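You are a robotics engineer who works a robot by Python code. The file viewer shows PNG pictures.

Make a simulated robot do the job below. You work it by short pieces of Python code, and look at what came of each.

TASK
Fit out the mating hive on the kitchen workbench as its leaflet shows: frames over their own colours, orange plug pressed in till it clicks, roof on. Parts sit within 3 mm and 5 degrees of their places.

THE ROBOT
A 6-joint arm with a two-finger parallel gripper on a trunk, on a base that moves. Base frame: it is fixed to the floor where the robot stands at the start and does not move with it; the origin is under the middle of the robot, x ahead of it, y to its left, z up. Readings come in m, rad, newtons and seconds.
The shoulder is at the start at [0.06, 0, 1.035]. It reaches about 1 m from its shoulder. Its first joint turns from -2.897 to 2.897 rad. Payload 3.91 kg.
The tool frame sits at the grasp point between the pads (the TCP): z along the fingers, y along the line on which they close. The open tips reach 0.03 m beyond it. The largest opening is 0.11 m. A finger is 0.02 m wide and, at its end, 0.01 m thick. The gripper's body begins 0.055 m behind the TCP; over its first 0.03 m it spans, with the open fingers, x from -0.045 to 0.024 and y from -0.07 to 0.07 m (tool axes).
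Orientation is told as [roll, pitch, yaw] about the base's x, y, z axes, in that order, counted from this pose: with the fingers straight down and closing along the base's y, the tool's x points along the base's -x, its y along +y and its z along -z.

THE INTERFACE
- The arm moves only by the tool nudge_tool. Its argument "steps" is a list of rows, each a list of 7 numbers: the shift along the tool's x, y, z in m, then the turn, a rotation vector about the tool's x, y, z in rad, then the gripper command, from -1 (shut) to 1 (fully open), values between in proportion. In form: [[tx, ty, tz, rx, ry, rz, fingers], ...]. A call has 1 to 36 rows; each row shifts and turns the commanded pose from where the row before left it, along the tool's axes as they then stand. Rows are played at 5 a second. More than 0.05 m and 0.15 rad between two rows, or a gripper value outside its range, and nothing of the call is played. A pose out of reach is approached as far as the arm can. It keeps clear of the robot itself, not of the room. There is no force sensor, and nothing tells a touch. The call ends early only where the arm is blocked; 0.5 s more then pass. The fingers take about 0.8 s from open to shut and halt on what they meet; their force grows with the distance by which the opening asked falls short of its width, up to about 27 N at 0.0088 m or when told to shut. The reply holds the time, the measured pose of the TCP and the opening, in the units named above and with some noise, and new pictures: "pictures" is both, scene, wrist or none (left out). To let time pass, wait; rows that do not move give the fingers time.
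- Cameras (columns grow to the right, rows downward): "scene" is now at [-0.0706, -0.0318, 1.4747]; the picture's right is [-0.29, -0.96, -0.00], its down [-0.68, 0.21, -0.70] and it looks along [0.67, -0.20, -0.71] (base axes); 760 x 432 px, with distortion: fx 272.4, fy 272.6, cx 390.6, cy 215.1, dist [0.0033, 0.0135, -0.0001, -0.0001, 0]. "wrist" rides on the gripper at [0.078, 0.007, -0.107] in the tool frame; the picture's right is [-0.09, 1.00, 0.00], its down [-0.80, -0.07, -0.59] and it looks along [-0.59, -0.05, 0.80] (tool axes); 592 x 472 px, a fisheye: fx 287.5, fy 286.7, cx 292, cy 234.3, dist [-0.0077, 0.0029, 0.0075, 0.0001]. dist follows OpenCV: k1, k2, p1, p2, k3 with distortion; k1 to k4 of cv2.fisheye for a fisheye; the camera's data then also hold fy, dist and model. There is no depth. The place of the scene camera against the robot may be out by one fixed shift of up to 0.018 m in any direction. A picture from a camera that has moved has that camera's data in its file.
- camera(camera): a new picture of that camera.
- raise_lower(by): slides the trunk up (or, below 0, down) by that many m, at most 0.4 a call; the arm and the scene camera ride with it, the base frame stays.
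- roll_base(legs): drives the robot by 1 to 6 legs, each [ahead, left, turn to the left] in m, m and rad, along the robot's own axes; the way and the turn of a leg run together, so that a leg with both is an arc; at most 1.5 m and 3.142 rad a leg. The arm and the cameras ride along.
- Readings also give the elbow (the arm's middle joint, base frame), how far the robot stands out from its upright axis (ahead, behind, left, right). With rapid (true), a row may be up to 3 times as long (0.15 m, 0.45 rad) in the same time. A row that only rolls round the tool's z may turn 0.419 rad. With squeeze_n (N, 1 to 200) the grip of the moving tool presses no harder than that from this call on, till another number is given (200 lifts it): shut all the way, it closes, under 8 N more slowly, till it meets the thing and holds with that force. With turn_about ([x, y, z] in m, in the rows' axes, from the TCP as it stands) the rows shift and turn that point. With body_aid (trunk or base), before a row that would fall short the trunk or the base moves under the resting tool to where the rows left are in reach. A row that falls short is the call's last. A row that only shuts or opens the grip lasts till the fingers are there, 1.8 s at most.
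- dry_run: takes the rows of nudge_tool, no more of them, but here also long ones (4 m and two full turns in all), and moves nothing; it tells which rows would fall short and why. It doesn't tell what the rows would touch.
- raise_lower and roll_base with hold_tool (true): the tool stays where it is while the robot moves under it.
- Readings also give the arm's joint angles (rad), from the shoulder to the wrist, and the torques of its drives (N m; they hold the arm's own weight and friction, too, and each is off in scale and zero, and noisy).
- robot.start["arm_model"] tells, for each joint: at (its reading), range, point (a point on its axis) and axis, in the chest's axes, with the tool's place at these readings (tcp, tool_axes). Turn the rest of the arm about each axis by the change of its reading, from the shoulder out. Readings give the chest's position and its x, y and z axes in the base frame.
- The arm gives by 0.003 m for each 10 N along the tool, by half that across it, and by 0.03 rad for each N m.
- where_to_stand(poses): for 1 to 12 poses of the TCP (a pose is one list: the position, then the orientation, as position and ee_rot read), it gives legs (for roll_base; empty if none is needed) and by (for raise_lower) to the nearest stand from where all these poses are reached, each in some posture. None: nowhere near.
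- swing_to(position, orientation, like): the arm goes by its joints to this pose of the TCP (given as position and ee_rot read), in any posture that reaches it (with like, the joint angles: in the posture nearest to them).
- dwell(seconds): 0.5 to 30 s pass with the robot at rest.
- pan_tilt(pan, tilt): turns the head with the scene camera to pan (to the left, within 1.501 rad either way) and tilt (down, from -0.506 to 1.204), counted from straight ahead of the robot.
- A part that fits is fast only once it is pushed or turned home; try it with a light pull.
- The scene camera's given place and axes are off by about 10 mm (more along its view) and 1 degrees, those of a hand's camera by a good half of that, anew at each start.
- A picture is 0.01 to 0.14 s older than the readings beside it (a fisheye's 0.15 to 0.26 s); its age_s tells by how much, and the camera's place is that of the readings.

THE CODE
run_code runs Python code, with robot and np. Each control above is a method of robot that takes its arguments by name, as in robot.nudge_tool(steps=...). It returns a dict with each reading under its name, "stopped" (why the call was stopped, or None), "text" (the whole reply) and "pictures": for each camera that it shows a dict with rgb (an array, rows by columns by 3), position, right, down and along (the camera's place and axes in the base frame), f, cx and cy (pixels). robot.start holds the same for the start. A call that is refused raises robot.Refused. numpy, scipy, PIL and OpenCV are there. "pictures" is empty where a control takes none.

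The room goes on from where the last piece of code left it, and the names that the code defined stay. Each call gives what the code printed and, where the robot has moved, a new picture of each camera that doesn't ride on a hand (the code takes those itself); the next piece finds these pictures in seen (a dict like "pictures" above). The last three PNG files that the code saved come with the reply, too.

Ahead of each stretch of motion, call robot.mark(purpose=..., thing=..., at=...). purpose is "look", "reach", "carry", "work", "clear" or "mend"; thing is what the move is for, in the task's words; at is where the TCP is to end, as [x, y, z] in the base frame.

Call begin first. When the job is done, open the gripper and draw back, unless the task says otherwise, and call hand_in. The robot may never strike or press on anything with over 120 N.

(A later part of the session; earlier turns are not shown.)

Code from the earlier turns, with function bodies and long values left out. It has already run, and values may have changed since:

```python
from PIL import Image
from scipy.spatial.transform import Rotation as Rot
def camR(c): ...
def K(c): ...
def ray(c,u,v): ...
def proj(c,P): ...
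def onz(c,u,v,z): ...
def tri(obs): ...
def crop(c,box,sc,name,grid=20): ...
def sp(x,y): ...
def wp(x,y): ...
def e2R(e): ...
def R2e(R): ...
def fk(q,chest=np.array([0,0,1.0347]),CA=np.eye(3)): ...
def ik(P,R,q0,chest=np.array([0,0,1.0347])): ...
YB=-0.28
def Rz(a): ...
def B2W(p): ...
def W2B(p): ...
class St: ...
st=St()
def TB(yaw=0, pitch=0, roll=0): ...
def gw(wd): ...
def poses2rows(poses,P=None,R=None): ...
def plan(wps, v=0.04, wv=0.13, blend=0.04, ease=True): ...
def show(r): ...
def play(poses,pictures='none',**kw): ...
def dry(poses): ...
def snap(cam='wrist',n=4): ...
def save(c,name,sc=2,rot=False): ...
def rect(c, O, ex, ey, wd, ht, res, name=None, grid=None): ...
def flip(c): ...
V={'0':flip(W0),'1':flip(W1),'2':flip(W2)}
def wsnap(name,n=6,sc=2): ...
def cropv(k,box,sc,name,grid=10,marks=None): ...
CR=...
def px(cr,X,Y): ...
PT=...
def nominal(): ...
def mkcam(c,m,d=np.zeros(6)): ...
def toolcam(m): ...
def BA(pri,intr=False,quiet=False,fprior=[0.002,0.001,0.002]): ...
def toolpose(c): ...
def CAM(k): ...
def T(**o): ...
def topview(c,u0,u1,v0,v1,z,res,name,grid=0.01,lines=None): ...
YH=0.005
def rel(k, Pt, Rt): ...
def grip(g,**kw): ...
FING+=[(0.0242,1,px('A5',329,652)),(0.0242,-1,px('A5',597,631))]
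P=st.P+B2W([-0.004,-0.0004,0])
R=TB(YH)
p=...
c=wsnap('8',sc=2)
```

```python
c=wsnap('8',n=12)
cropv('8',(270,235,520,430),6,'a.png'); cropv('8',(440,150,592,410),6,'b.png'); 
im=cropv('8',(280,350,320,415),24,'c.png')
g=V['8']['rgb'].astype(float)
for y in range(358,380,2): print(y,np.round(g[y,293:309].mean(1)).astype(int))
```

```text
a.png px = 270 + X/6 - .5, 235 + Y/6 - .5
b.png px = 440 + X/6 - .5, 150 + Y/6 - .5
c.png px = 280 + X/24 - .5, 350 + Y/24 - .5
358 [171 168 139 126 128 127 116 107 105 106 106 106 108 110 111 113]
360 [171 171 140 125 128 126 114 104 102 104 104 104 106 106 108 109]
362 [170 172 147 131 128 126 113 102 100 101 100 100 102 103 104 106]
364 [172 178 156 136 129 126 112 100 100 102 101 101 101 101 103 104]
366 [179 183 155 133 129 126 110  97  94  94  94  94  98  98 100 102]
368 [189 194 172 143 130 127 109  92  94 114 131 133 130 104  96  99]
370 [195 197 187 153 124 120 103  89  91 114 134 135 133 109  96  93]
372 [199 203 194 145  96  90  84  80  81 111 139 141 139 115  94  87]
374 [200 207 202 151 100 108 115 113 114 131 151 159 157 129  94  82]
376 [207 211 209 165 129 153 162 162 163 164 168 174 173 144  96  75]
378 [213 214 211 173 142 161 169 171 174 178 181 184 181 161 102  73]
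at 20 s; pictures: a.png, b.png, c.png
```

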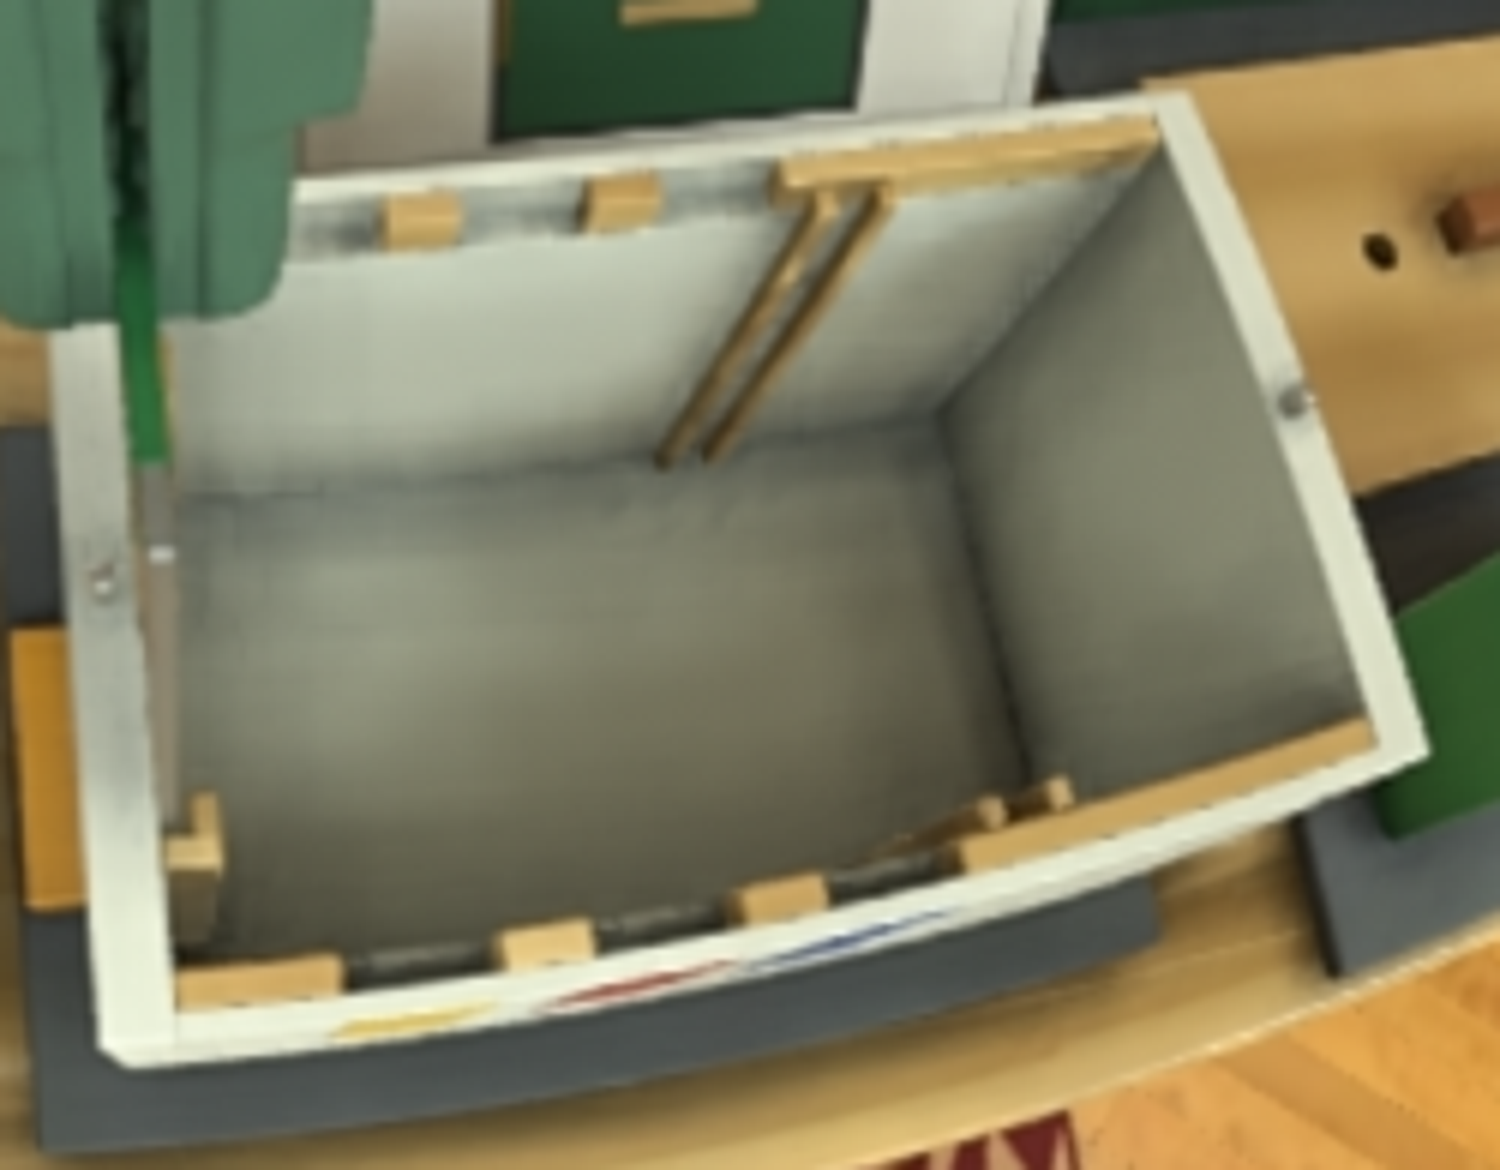

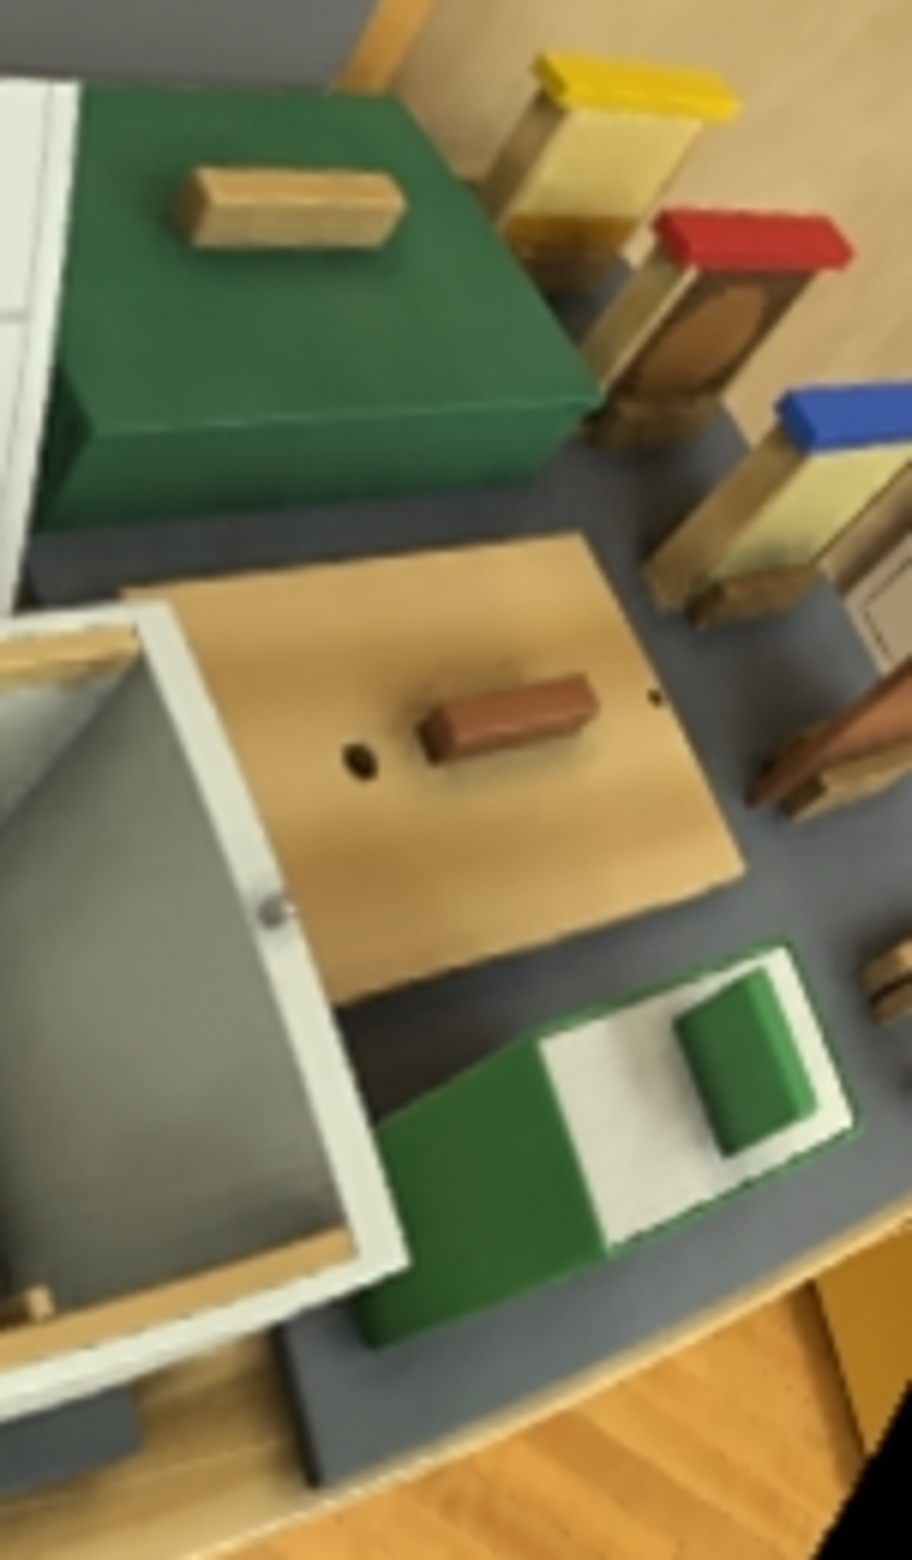

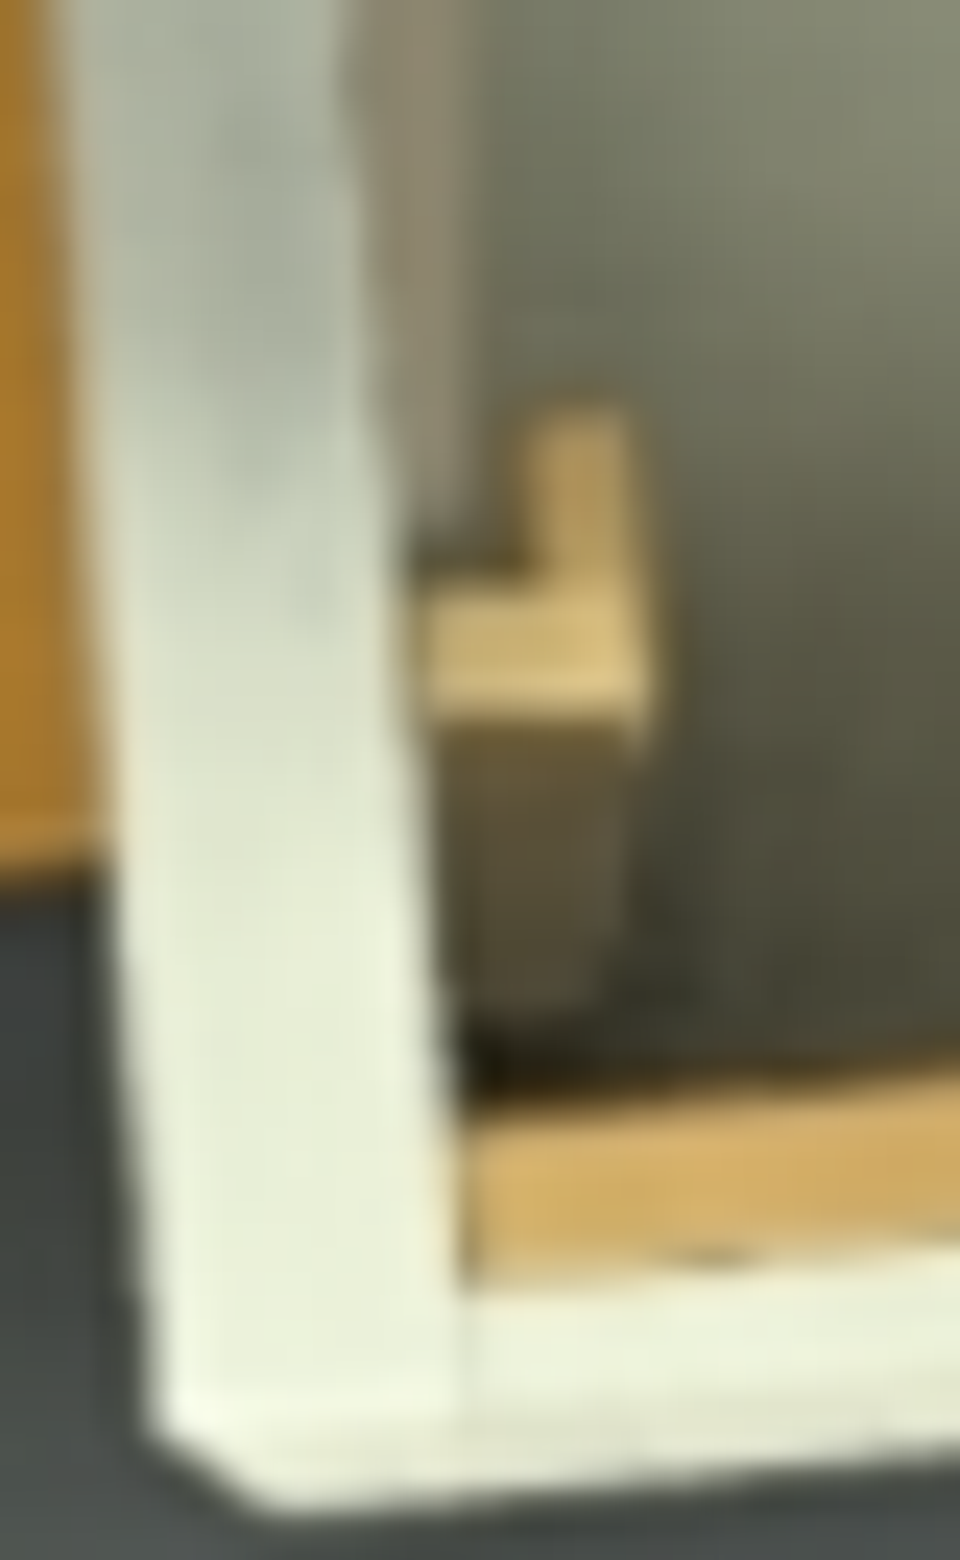

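```python
CR['A8']=('8',270,235,6); CR['B8']=('8',440,150,6); CR['C8']=('8',280,350,24); CR['F7']=('7',0,0,2)
for n,xy in dict(hFL=(99,1046),hFR=(1430,752),hBR=(1189,91),hiBR=(1153,112),hiFR=(1378,745),hiFL=(175,1012),pinL=(102,581),pinR=(1295,401),ribL=(991,808),ribR=(1060,789),Ltip=(214,793),Lout=(223,867),bMh=(1380,251),bBL=(1142,80)).items(): PT[n]['A8']=xy
for n,xy in dict(bRh=(655,697),bBR=(581,533),bFR=(745,869),rFR=(600,399),rFL=(93,435),fBR=(782,948),fFR=(853,1126),fBL=(539,1043),fFL=(610,1246),blBL=(789,389)).items(): PT[n]['B8']=xy
for n,xy in dict(bRh=(346,890),bBR=(229,862),bFR=(488,887.5),dBL=(320,769),dBR=(356,477.5),blBL=(135,765),blBR=(196,501),plug=(677.5,719)).items(): PT[n]['F7']=xy
PT['Lin']=dict(A3=(195,680),C8=(540,582))
m,D,X=BA({'*':(4e-4,2e-3),'1':(.001,.004)})
for n in ['hFL','hFR','hBR','hiFL','hiFR','hiBR','Ltip','Lout','Lin','pinL','pinR','ribL','ribR']: print(n,W2B(X[n]))
c=CAM('8'); Pt,Rt=c['tool']; print('tool',W2B(Pt),R2e(Rz(-YB)@Rt))
tc=toolcam(m)
def ontool(u,v,z): return onz(tc,u,v,z)
a=ontool(230+333/5-.5,160+838/5-.5,0.016); b=ontool(230+288/5-.5,160+211/5-.5,0.016); print('top',a,b)
for z in [0.129,0.131,0.133]:
    n=ontool(297.8,372.0,z); print(n,W2B(Pt+Rt@n),W2B(Pt+Rt@(n-[0.07,0,0])))
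for nm,uv,z in [('wall',(296.0,370),1.034),('leg',(301.7,370),1.029),('end',(299,373.8),1.029)]: print(nm,W2B(onz(c,*uv,z)))
```

```text
cost 114.3 210 m [-0.0069 -0.0033  0.0119  0.0019  0.001   0.0002] sd [0.0005 0.0002 0.001  0.0012 0.0017 0.0013] fg [0.0106 0.0007 0.0275] I [-0.  0.  0.]
   0 [ 0.0001  0.0001  0.0001 -0.0028  0.0003 -0.0016]
   1 [-0.0016 -0.0018  0.0014  0.0032  0.008  -0.0032]
   2 [ 0.     -0.     -0.0001 -0.0006  0.0001  0.0005]
   3 [ 0.0003 -0.0004 -0.0001  0.0034 -0.001  -0.0001]
   4 [-0.0002  0.     -0.0008  0.001   0.0031 -0.0004]
   5 [ 0.0004 -0.0002 -0.0001 -0.001  -0.0014  0.0019]
   7 [-0.0002  0.0003  0.0004 -0.0012 -0.0019  0.0003]
   8 [-0.0002  0.0003  0.0002  0.0014 -0.0001 -0.0002]
    [('eTL', array([ 0.3661, -0.357 ,  1.0128])), ('eTR', array([ 0.3661, -0.4259,  1.0134])), ('hFL', array([0.3362, 0.2102, 1.0343])), ('hFR', array([0.337 , 0.0015, 1.0345]))]
hFL [0.3362 0.2102 1.0343]
hFR [0.337  0.0015 1.0345]
hBR [0.4656 0.0009 1.0339]
hiFL [0.3404 0.2003 1.0337]
hiFR [0.3411 0.0114 1.0342]
hiBR [0.462  0.0113 1.0337]
Ltip [0.3698 0.1926 1.0341]
Lout [0.36   0.1923 1.0326]
Lin [0.3649 0.1954 1.0323]
pinL [0.4008 0.2051 1.0371]
pinR [0.4018 0.0072 1.0364]
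ribL [0.3496 0.082  1.0321]
ribR [0.3496 0.0703 1.0324]
tool [0.3991 0.1991 1.1724] [0.0013 0.0014 0.0012]
top [0.0343 0.     0.016 ] [-0.0346 -0.0009  0.016 ]
[ 0.0344 -0.0005  0.129 ] [0.3645 0.1988 1.0435] [0.4345 0.1989 1.0434]
[ 0.0341 -0.0005  0.131 ] [0.3649 0.1988 1.0415] [0.4349 0.1988 1.0414]
[ 0.0337 -0.0005  0.133 ] [0.3652 0.1987 1.0395] [0.4352 0.1988 1.0394]
wall [0.3679 0.2    1.034 ]
leg [0.3683 0.1953 1.029 ]
end [0.3653 0.1978 1.029 ]
at 20 s; pictures: none, as the robot has not moved
```

```python
def step(du,dv,dz,rv=(0,0,0),g=None,v=0.012,**kw):
    P=st.P+B2W([du,dv,dz]); R=Rot.from_rotvec(B2W(rv)).as_matrix()@st.R
    L=np.linalg.norm([du,dv,dz])
    if L<=v: return play([(P,R,st.g if g is None else g)],**kw)
    return play(plan([(P,R,st.g if g is None else g)],v=v),**kw)
step(0.0015,-0.002,-0.005,(0,0,0.002))
c=wsnap('9',n=10); cropv('9',(275,340,325,415),16,'c.png')
g=V['9']['rgb'].astype(float)
for y in range(362,380,1): print(y,np.round(g[y,291:309].mean(1)).astype(int))
print(W2B(CAM('9')['tool'][0]))
```

```text
t 20.4 stop None B [0.4024 0.1969 1.1676] eul [ 0.003  0.002 -0.   ] w 0.0013 errB mm [0.4 0.9 0.6] rot err [ 0.003  0.002 -0.007]
   q [-0.372, 0.187, 0.0, 1.506, 0.002, 1.447, 0.649] tau [1.21, -11.02, 1.26, -9.33, -1.07, -0.03, -0.14] chest [0.0017, 0.0012, 1.0358]
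c.png px = 275 + X/16 - .5, 340 + Y/16 - .5
362 [155 143 100  93 110 122 125 122 113 107 106 107 106 105 108 111 113 115]
363 [157 148 106  95 110 122 127 124 113 106 105 105 106 105 107 109 110 112]
364 [161 152 109  94 107 120 127 125 112 104 103 103 104 105 106 108 109 111]
365 [165 159 118  96 103 118 127 124 111 101 100 101 102 103 104 106 107 111]
366 [170 166 123  94  99 116 127 124 110 100  98  98  99 101 102 105 107 109]
367 [175 171 126  94  97 115 126 123 110  99  96  97  97  98 101 102 104 106]
368 [179 178 136  95  92 110 123 119 107 104 108 109 105  95  97  99 101 103]
369 [183 185 146  98  87 104 117 115 108 121 127 128 117  98  93  96  97  99]
370 [192 192 154  98  82  98 111 110 104 130 137 136 125 103  92  93  94  97]
371 [199 197 165 102  78  88  98  96  90 130 140 138 127 107  90  91  94  94]
372 [204 201 183 116  81  80  84  79  78 129 141 140 132 114  89  89  92  92]
373 [208 207 197 129  85  76  76  71  75 129 144 143 138 121  89  86  90  90]
374 [210 211 203 132  85  75  76  74  80 128 144 145 143 126  87  84  87  88]
375 [214 215 207 138 101  99 103 108 115 143 155 159 155 133  86  82  86  86]
376 [217 220 213 150 133 141 145 152 159 168 173 177 171 142  85  79  83  84]
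377 [219 223 217 155 149 163 164 166 173 176 178 182 177 149  86  76  81  82]
378 [219 223 216 146 143 163 166 167 173 176 179 183 181 154  86  75  79  80]
379 [219 223 215 143 142 167 169 172 177 180 184 189 185 154  86  73  78  79]
[0.4026 0.1969 1.1677]
at 20 s; pictures: scene, w.png, c.png
```

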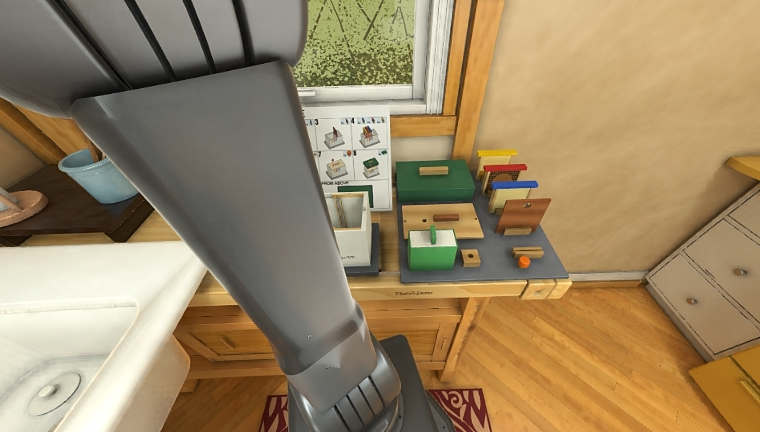

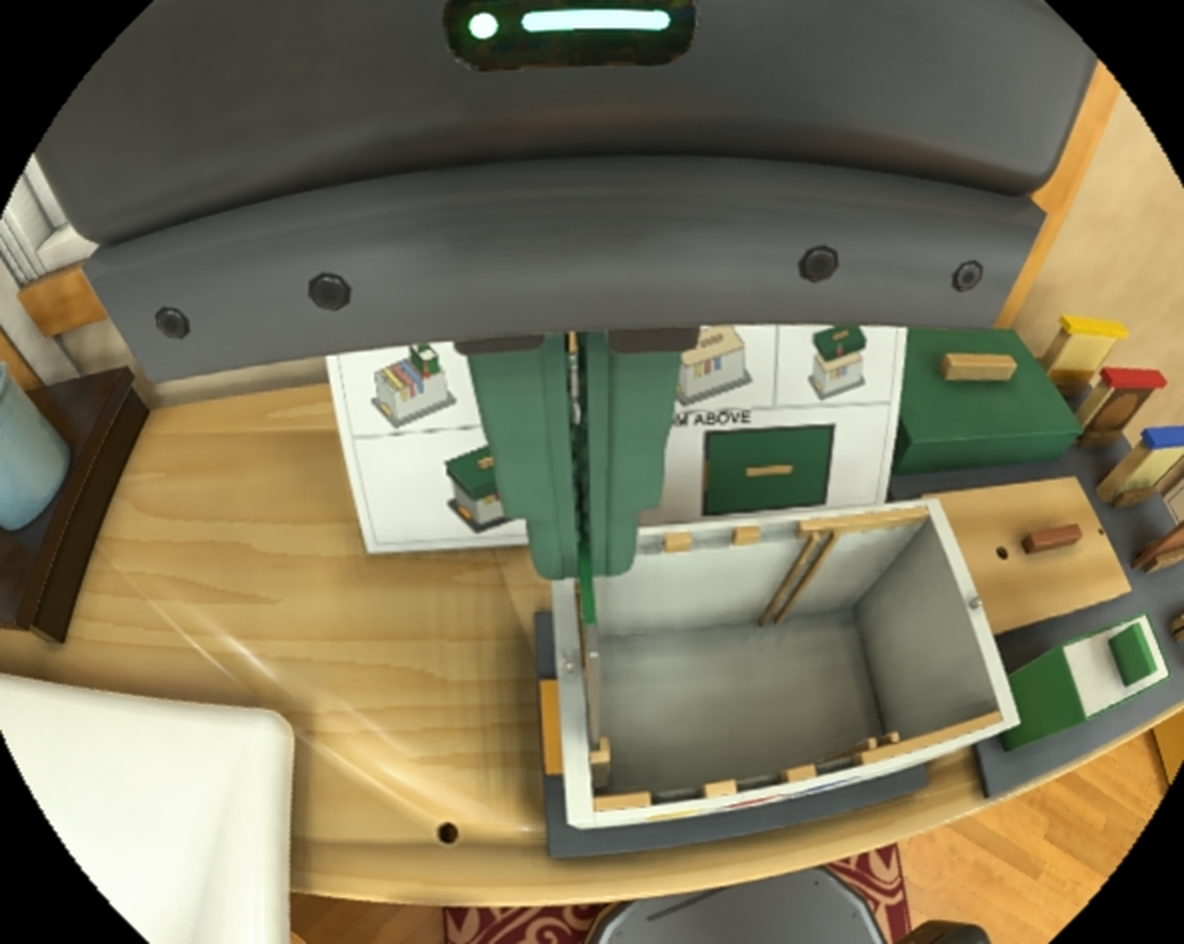

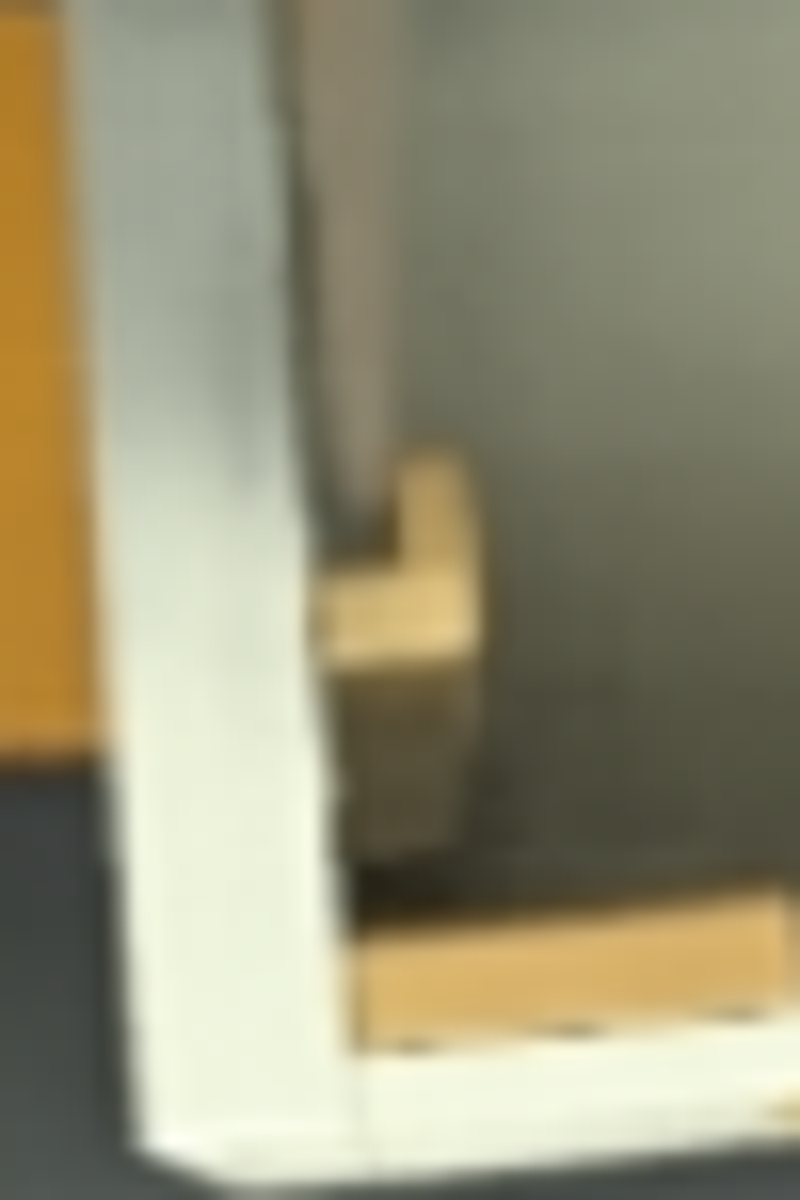

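```python
P=st.P+B2W([-0.0006,0.0007,0]); R=st.R
play([(P+[0,0,-0.002],R,-1),(P+[0,0,-0.006],R,-1),(P+[0,0,-0.010],R,-1),(P+[0,0,-0.014],R,-1)])
c=wsnap('10',n=8); 
def side(keys,box,sc,name):
    ims=[cropv(k,box,sc,None) for k in keys]; o=Image.new('RGB',(sum(i.width for i in ims),ims[0].height))
    for j,i in enumerate(ims): o.paste(i,(j*i.width,0))
    o.save(name)
side(['9','10'],(265,280,325,415),10,'c.png')
print(W2B(CAM('10')['tool'][0]))
```

```text
t 21.4 stop None B [0.3992 0.1998 1.1536] eul [0.002 0.003 0.01 ] w 0.0013 errB mm [-2.2  3.1  0.6] rot err [0.002 0.003 0.003]
   q [-0.375, 0.197, 0.0, 1.536, 0.003, 1.408, 0.644] tau [1.54, -10.12, 1.32, -9.9, -1.05, -0.02, -0.13] chest [0.0016, 0.0012, 1.0358]
None px = 265 + X/10 - .5, 280 + Y/10 - .5
None px = 265 + X/10 - .5, 280 + Y/10 - .5
[0.4001 0.2002 1.1535]
at 21 s; pictures: scene, w.png, c.png
```

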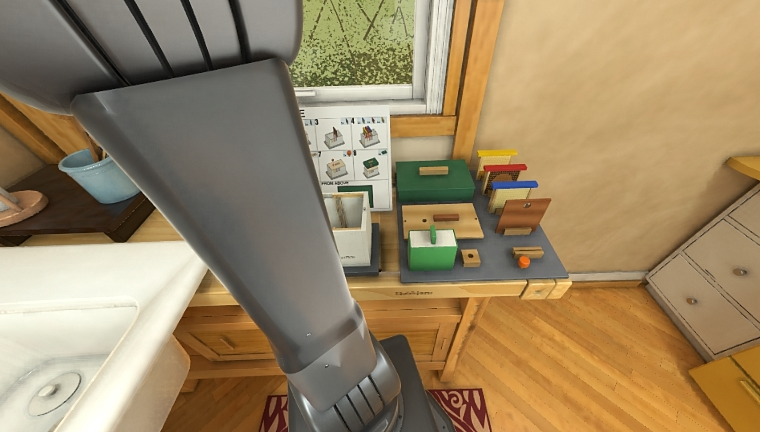

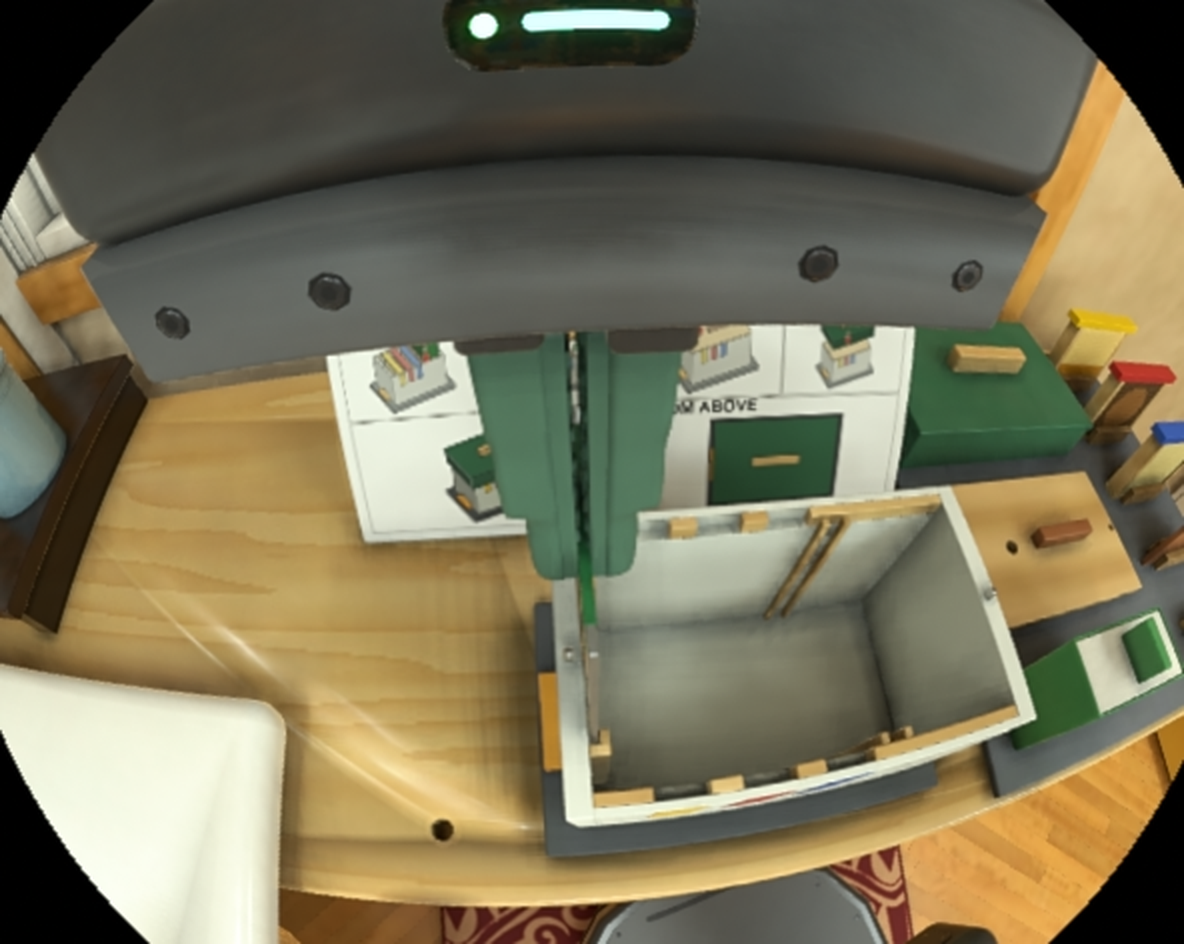

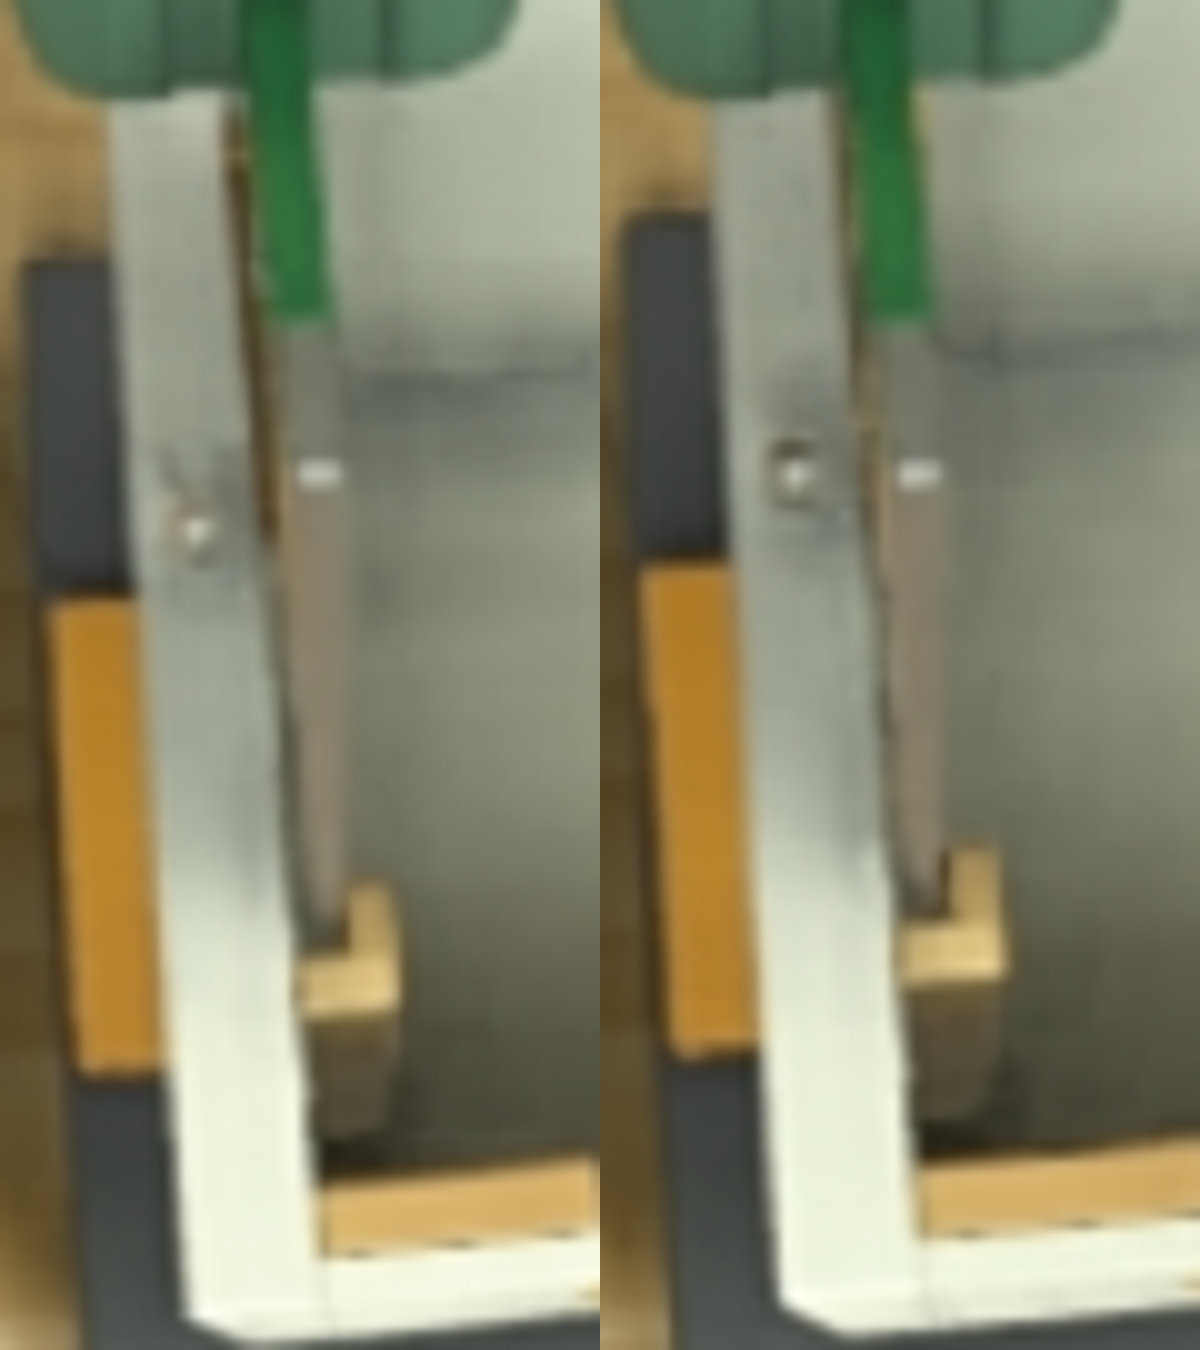

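```python
P=st.P.copy(); P[2]=1.0725
play(plan([(P,st.R,-1)],v=0.014))
c=wsnap('11',n=6); side(['10','11'],(255,250,345,415),8,'c.png'); print(W2B(CAM('11')['tool'][0]))
```

```text
t 23.3 stop None B [0.4004 0.1986 1.0725] eul [-0.004  0.002  0.007] w 0.0013 errB mm [-1.   1.9  0. ] rot err [-0.004  0.002  0.   ]
   q [-0.375, 0.278, 0.0, 1.688, -0.002, 1.178, 0.648] tau [2.46, -11.63, 1.29, -8.57, -1.8, -0.4, -0.15] chest [0.0014, 0.0016, 1.0358]
None px = 255 + X/8 - .5, 250 + Y/8 - .5
None px = 255 + X/8 - .5, 250 + Y/8 - .5
[0.4012 0.1989 1.0727]
at 23 s; pictures: scene, w.png, c.png
```

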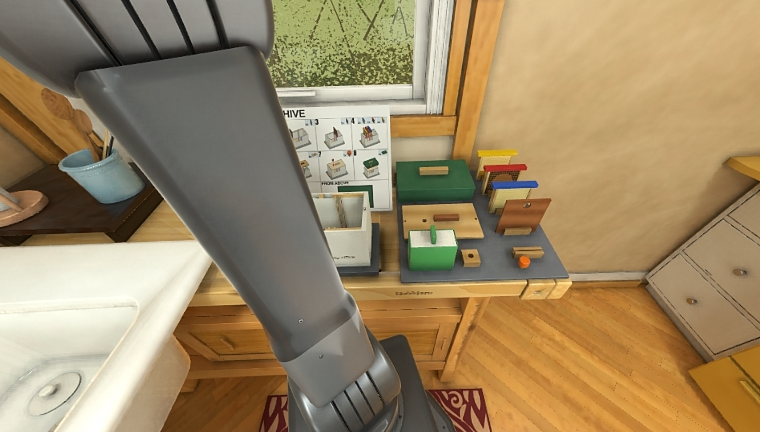

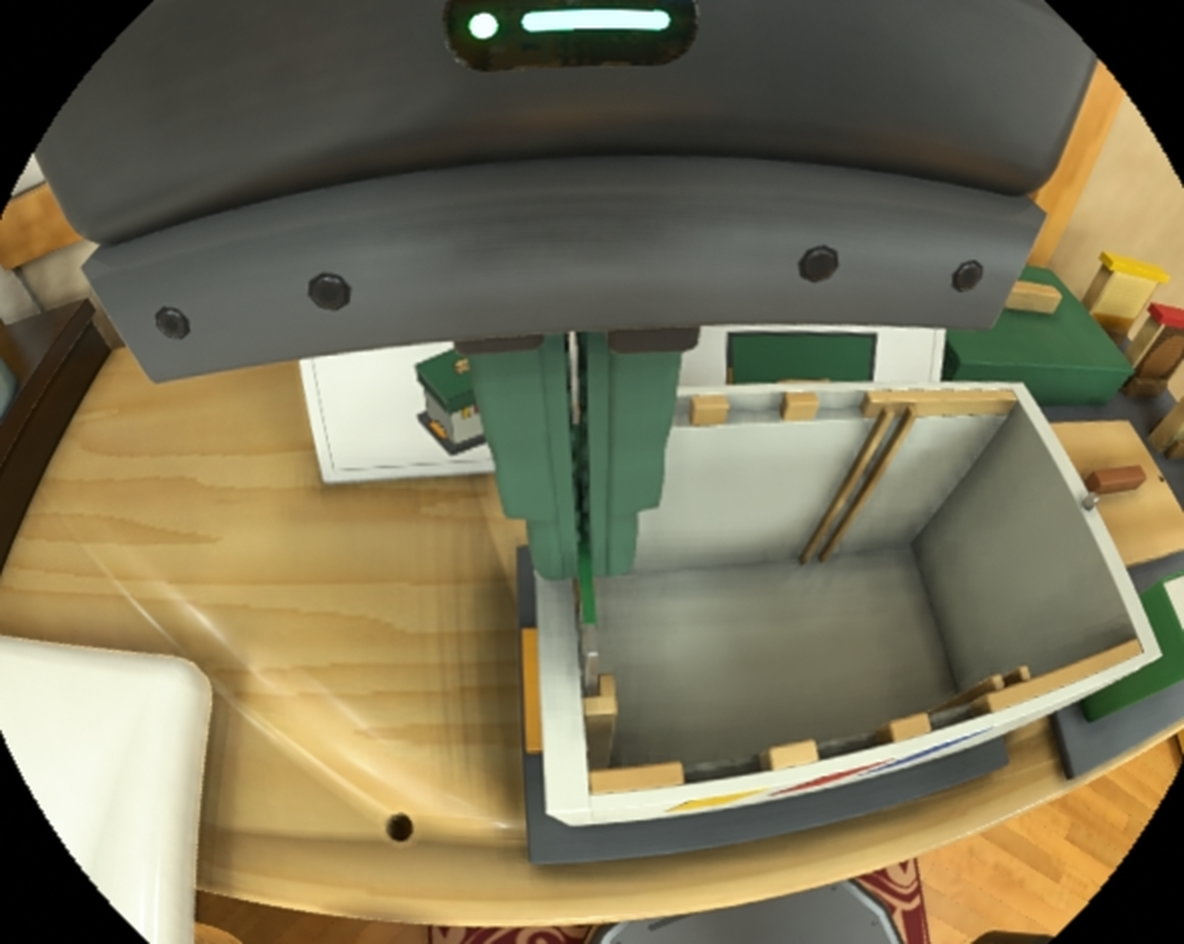

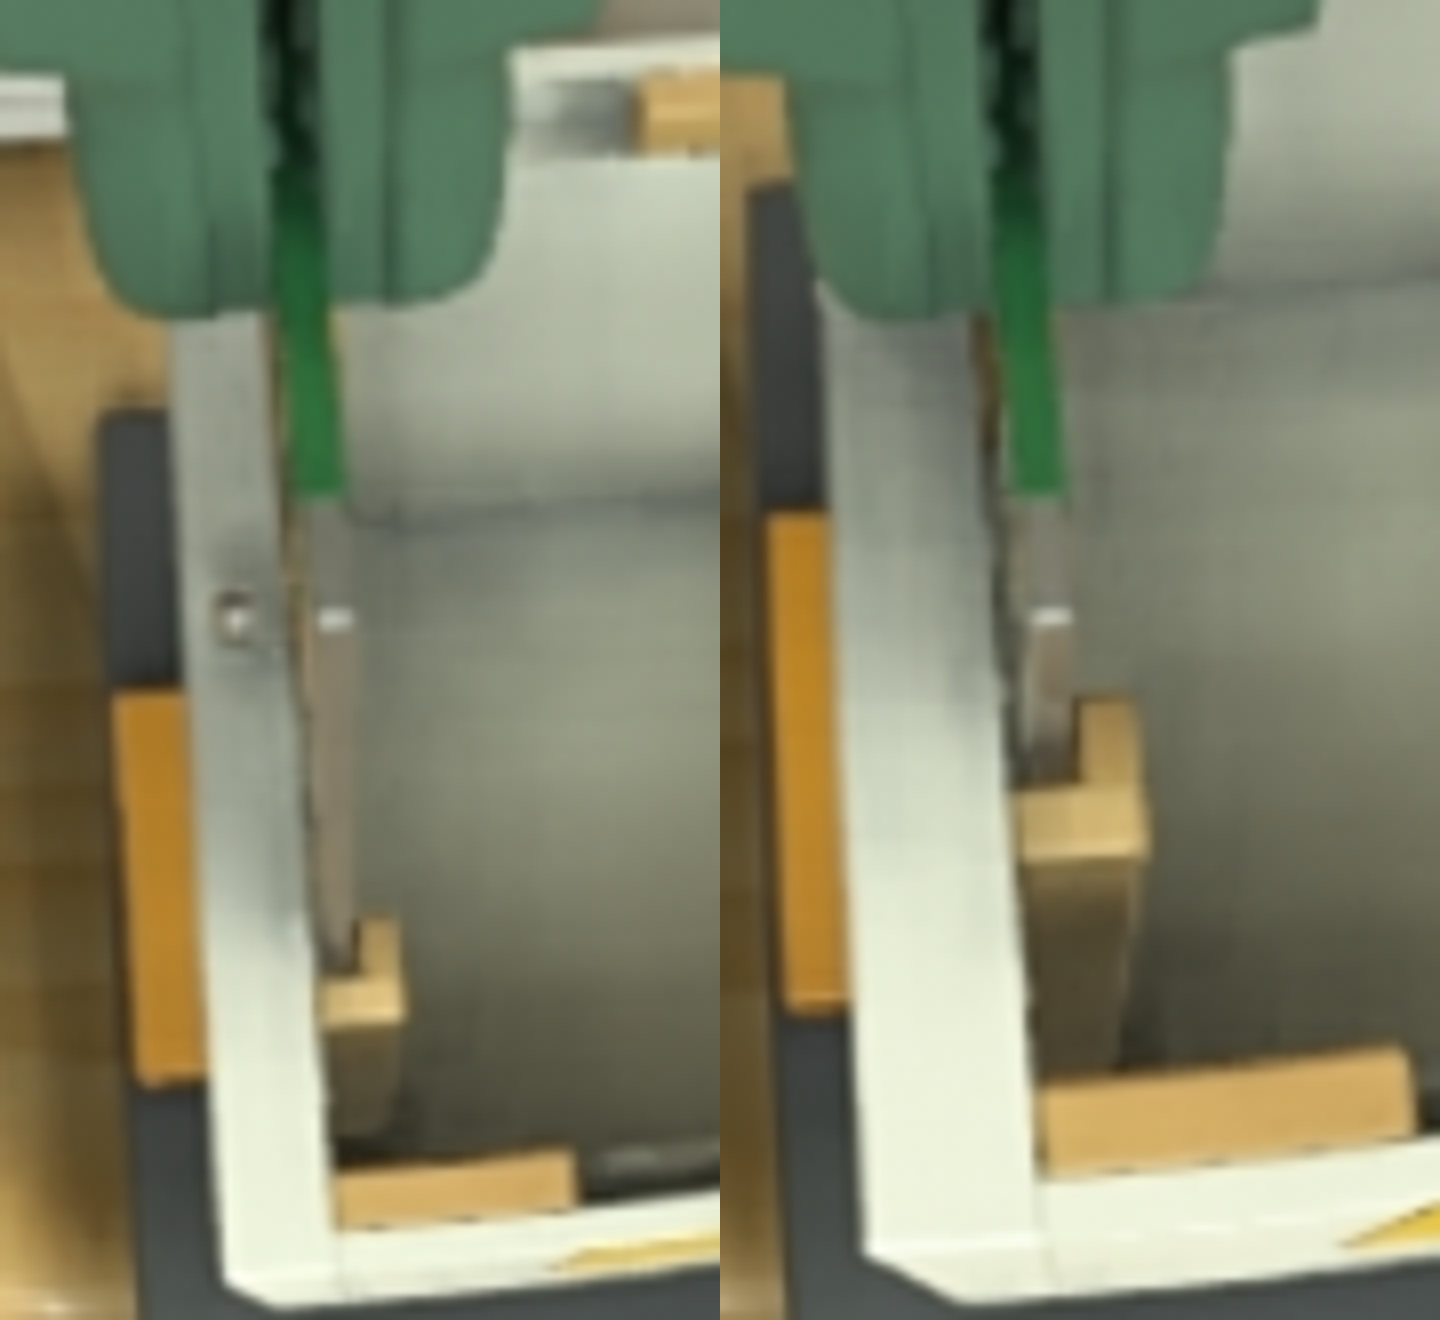

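```python
robot.mark(purpose='clear',thing='excluder',at=list(map(float,st.P)))
grip(gw(0.03))
c=wsnap('12',n=8); cropv('12',(220,190,380,415),6,'c.png'); print(W2B(CAM('12')['tool'][0]))
```

```text
t 24.3 stop None B [0.4018 0.198  1.0726] eul [-0.004  0.002  0.007] w 0.0303 errB mm [0.4 1.3 0.1] rot err [-0.004  0.002  0.   ]
   q [-0.374, 0.279, 0.0, 1.686, -0.002, 1.178, 0.646] tau [0.55, -11.52, 1.46, -8.15, -1.06, -0.04, -0.08] chest [0.0018, 0.0012, 1.0358]
c.png px = 220 + X/6 - .5, 190 + Y/6 - .5
[0.4024 0.1986 1.073 ]
at 24 s; pictures: scene, w.png, c.png
```

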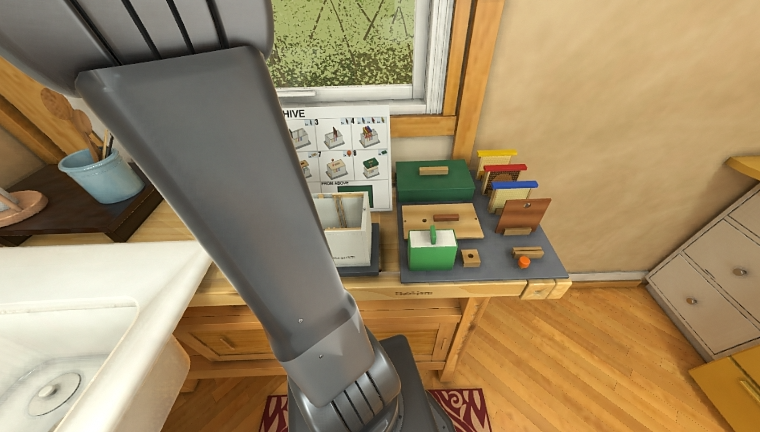

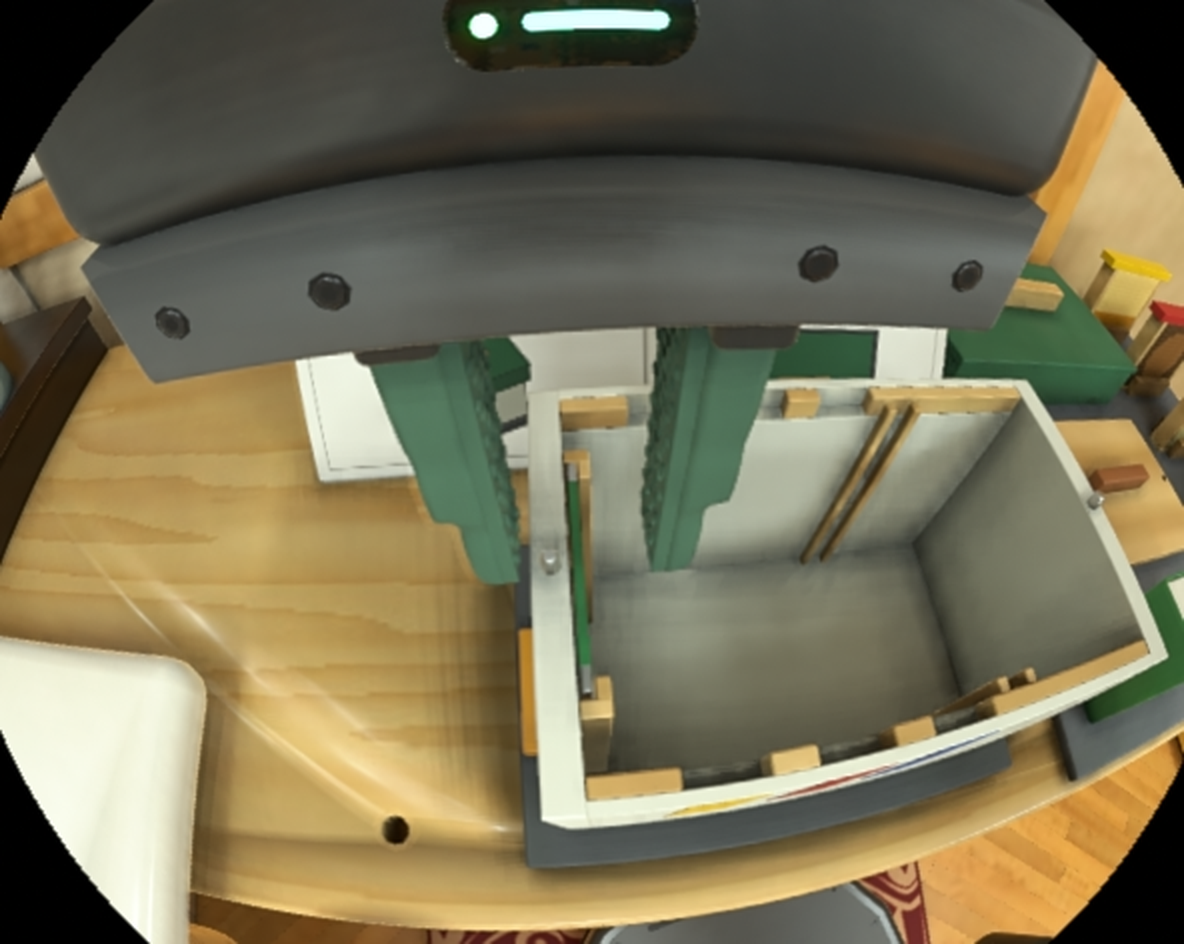

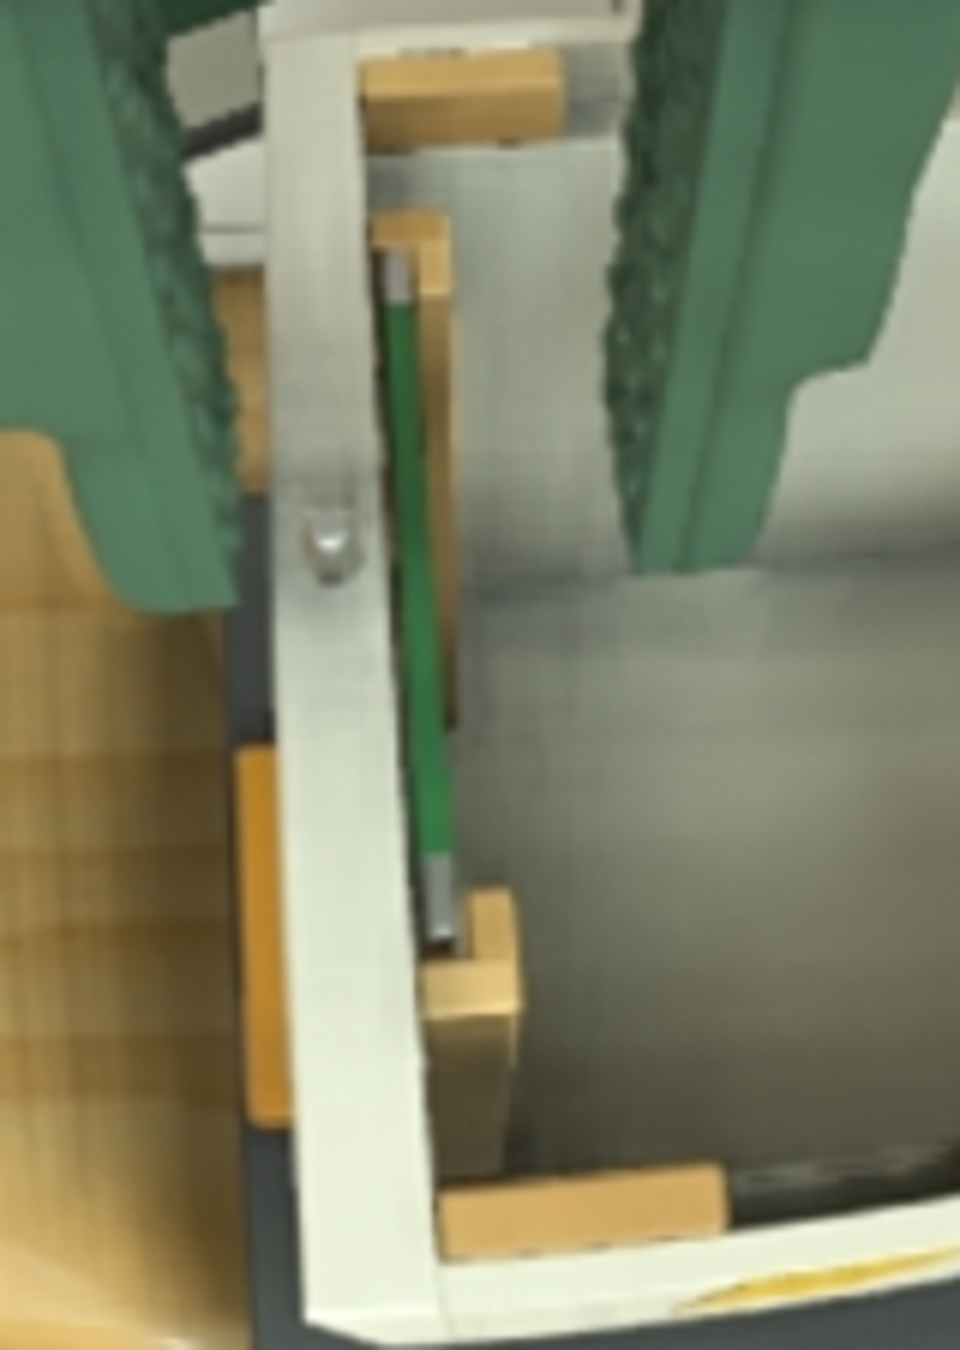

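```python
CR['A12']=('12',220,190,6); CR['F12']=('12',0,0,2)
for n,xy in dict(hFL=(306,1319),hiFL=(442,1262),Ltip=(510,888),Lout=(521,1011),Lin=(471,957)).items(): PT[n]['A12']=xy
for n,xy in dict(hFR=(1168,657),hBR=(1024,380),hiFR=(1149,653),hiBR=(1012,390),rFR=(1133,370)).items(): PT[n]['F12']=xy
R=TB(-np.pi/2+0.008); G=np.array([0.4408,-0.3916,1.025])
p=plan([(B2W([0.403,0.175,1.118]),TB(-0.03),gw(0.03)),(B2W([0.440,-0.375,1.105]),R,gw(0.03)),(B2W([G[0],G[1],1.068]),R,gw(0.03)),(B2W(G),R,gw(0.028))],blend=0.04)
p=p[:-2]+[(B2W(G+[0,0,dz]),R,gw(0.028)) for dz in ([0.012,0.003,0] if p[-3][0][2]>G[2]+0.02 else [0.004,0])]
print(np.array([W2B(x[0]) for x in p]))
robot.mark(purpose='reach',thing='divider',at=list(map(float,B2W(G))))
play(p); c=wsnap('13'); cropv('13',(210,150,390,440),5,'a.png');
```

```text
[[ 0.402   0.1883  1.0901]
 [ 0.4036  0.1654  1.1151]
 [ 0.4061  0.1282  1.1169]
 [ 0.4088  0.0894  1.116 ]
 [ 0.4114  0.0505  1.1151]
 [ 0.414   0.0117  1.1141]
 [ 0.4166 -0.0272  1.1132]
 [ 0.4192 -0.066   1.1123]
 [ 0.4218 -0.1049  1.1114]
 [ 0.4244 -0.1437  1.1105]
 [ 0.4271 -0.1826  1.1095]
 [ 0.4297 -0.2214  1.1086]
 [ 0.4323 -0.2602  1.1077]
 [ 0.4349 -0.2991  1.1068]
 [ 0.4375 -0.3379  1.1059]
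 [ 0.4398 -0.3732  1.0996]
 [ 0.4407 -0.3896  1.0674]
 [ 0.4408 -0.3916  1.037 ]
 [ 0.4408 -0.3916  1.028 ]
 [ 0.4408 -0.3916  1.025 ]]
t 29.5 stop None B [ 0.4404 -0.3899  1.027 ] eul [ 0.005  0.002 -1.564] w 0.0284 errB mm [-0.4  1.7  2. ] rot err [ 0.002  -0.005  -0.0012]
   q [0.979, 0.675, 0.0, 1.241, 0.003, 1.22, 0.862] tau [0.69, -21.55, 1.22, -8.19, -1.02, -0.02, -0.06] chest [0.0005, -0.0018, 1.0352]
a.png px = 210 + X/5 - .5, 150 + Y/5 - .5
at 30 s; pictures: scene, w.png, a.png
```

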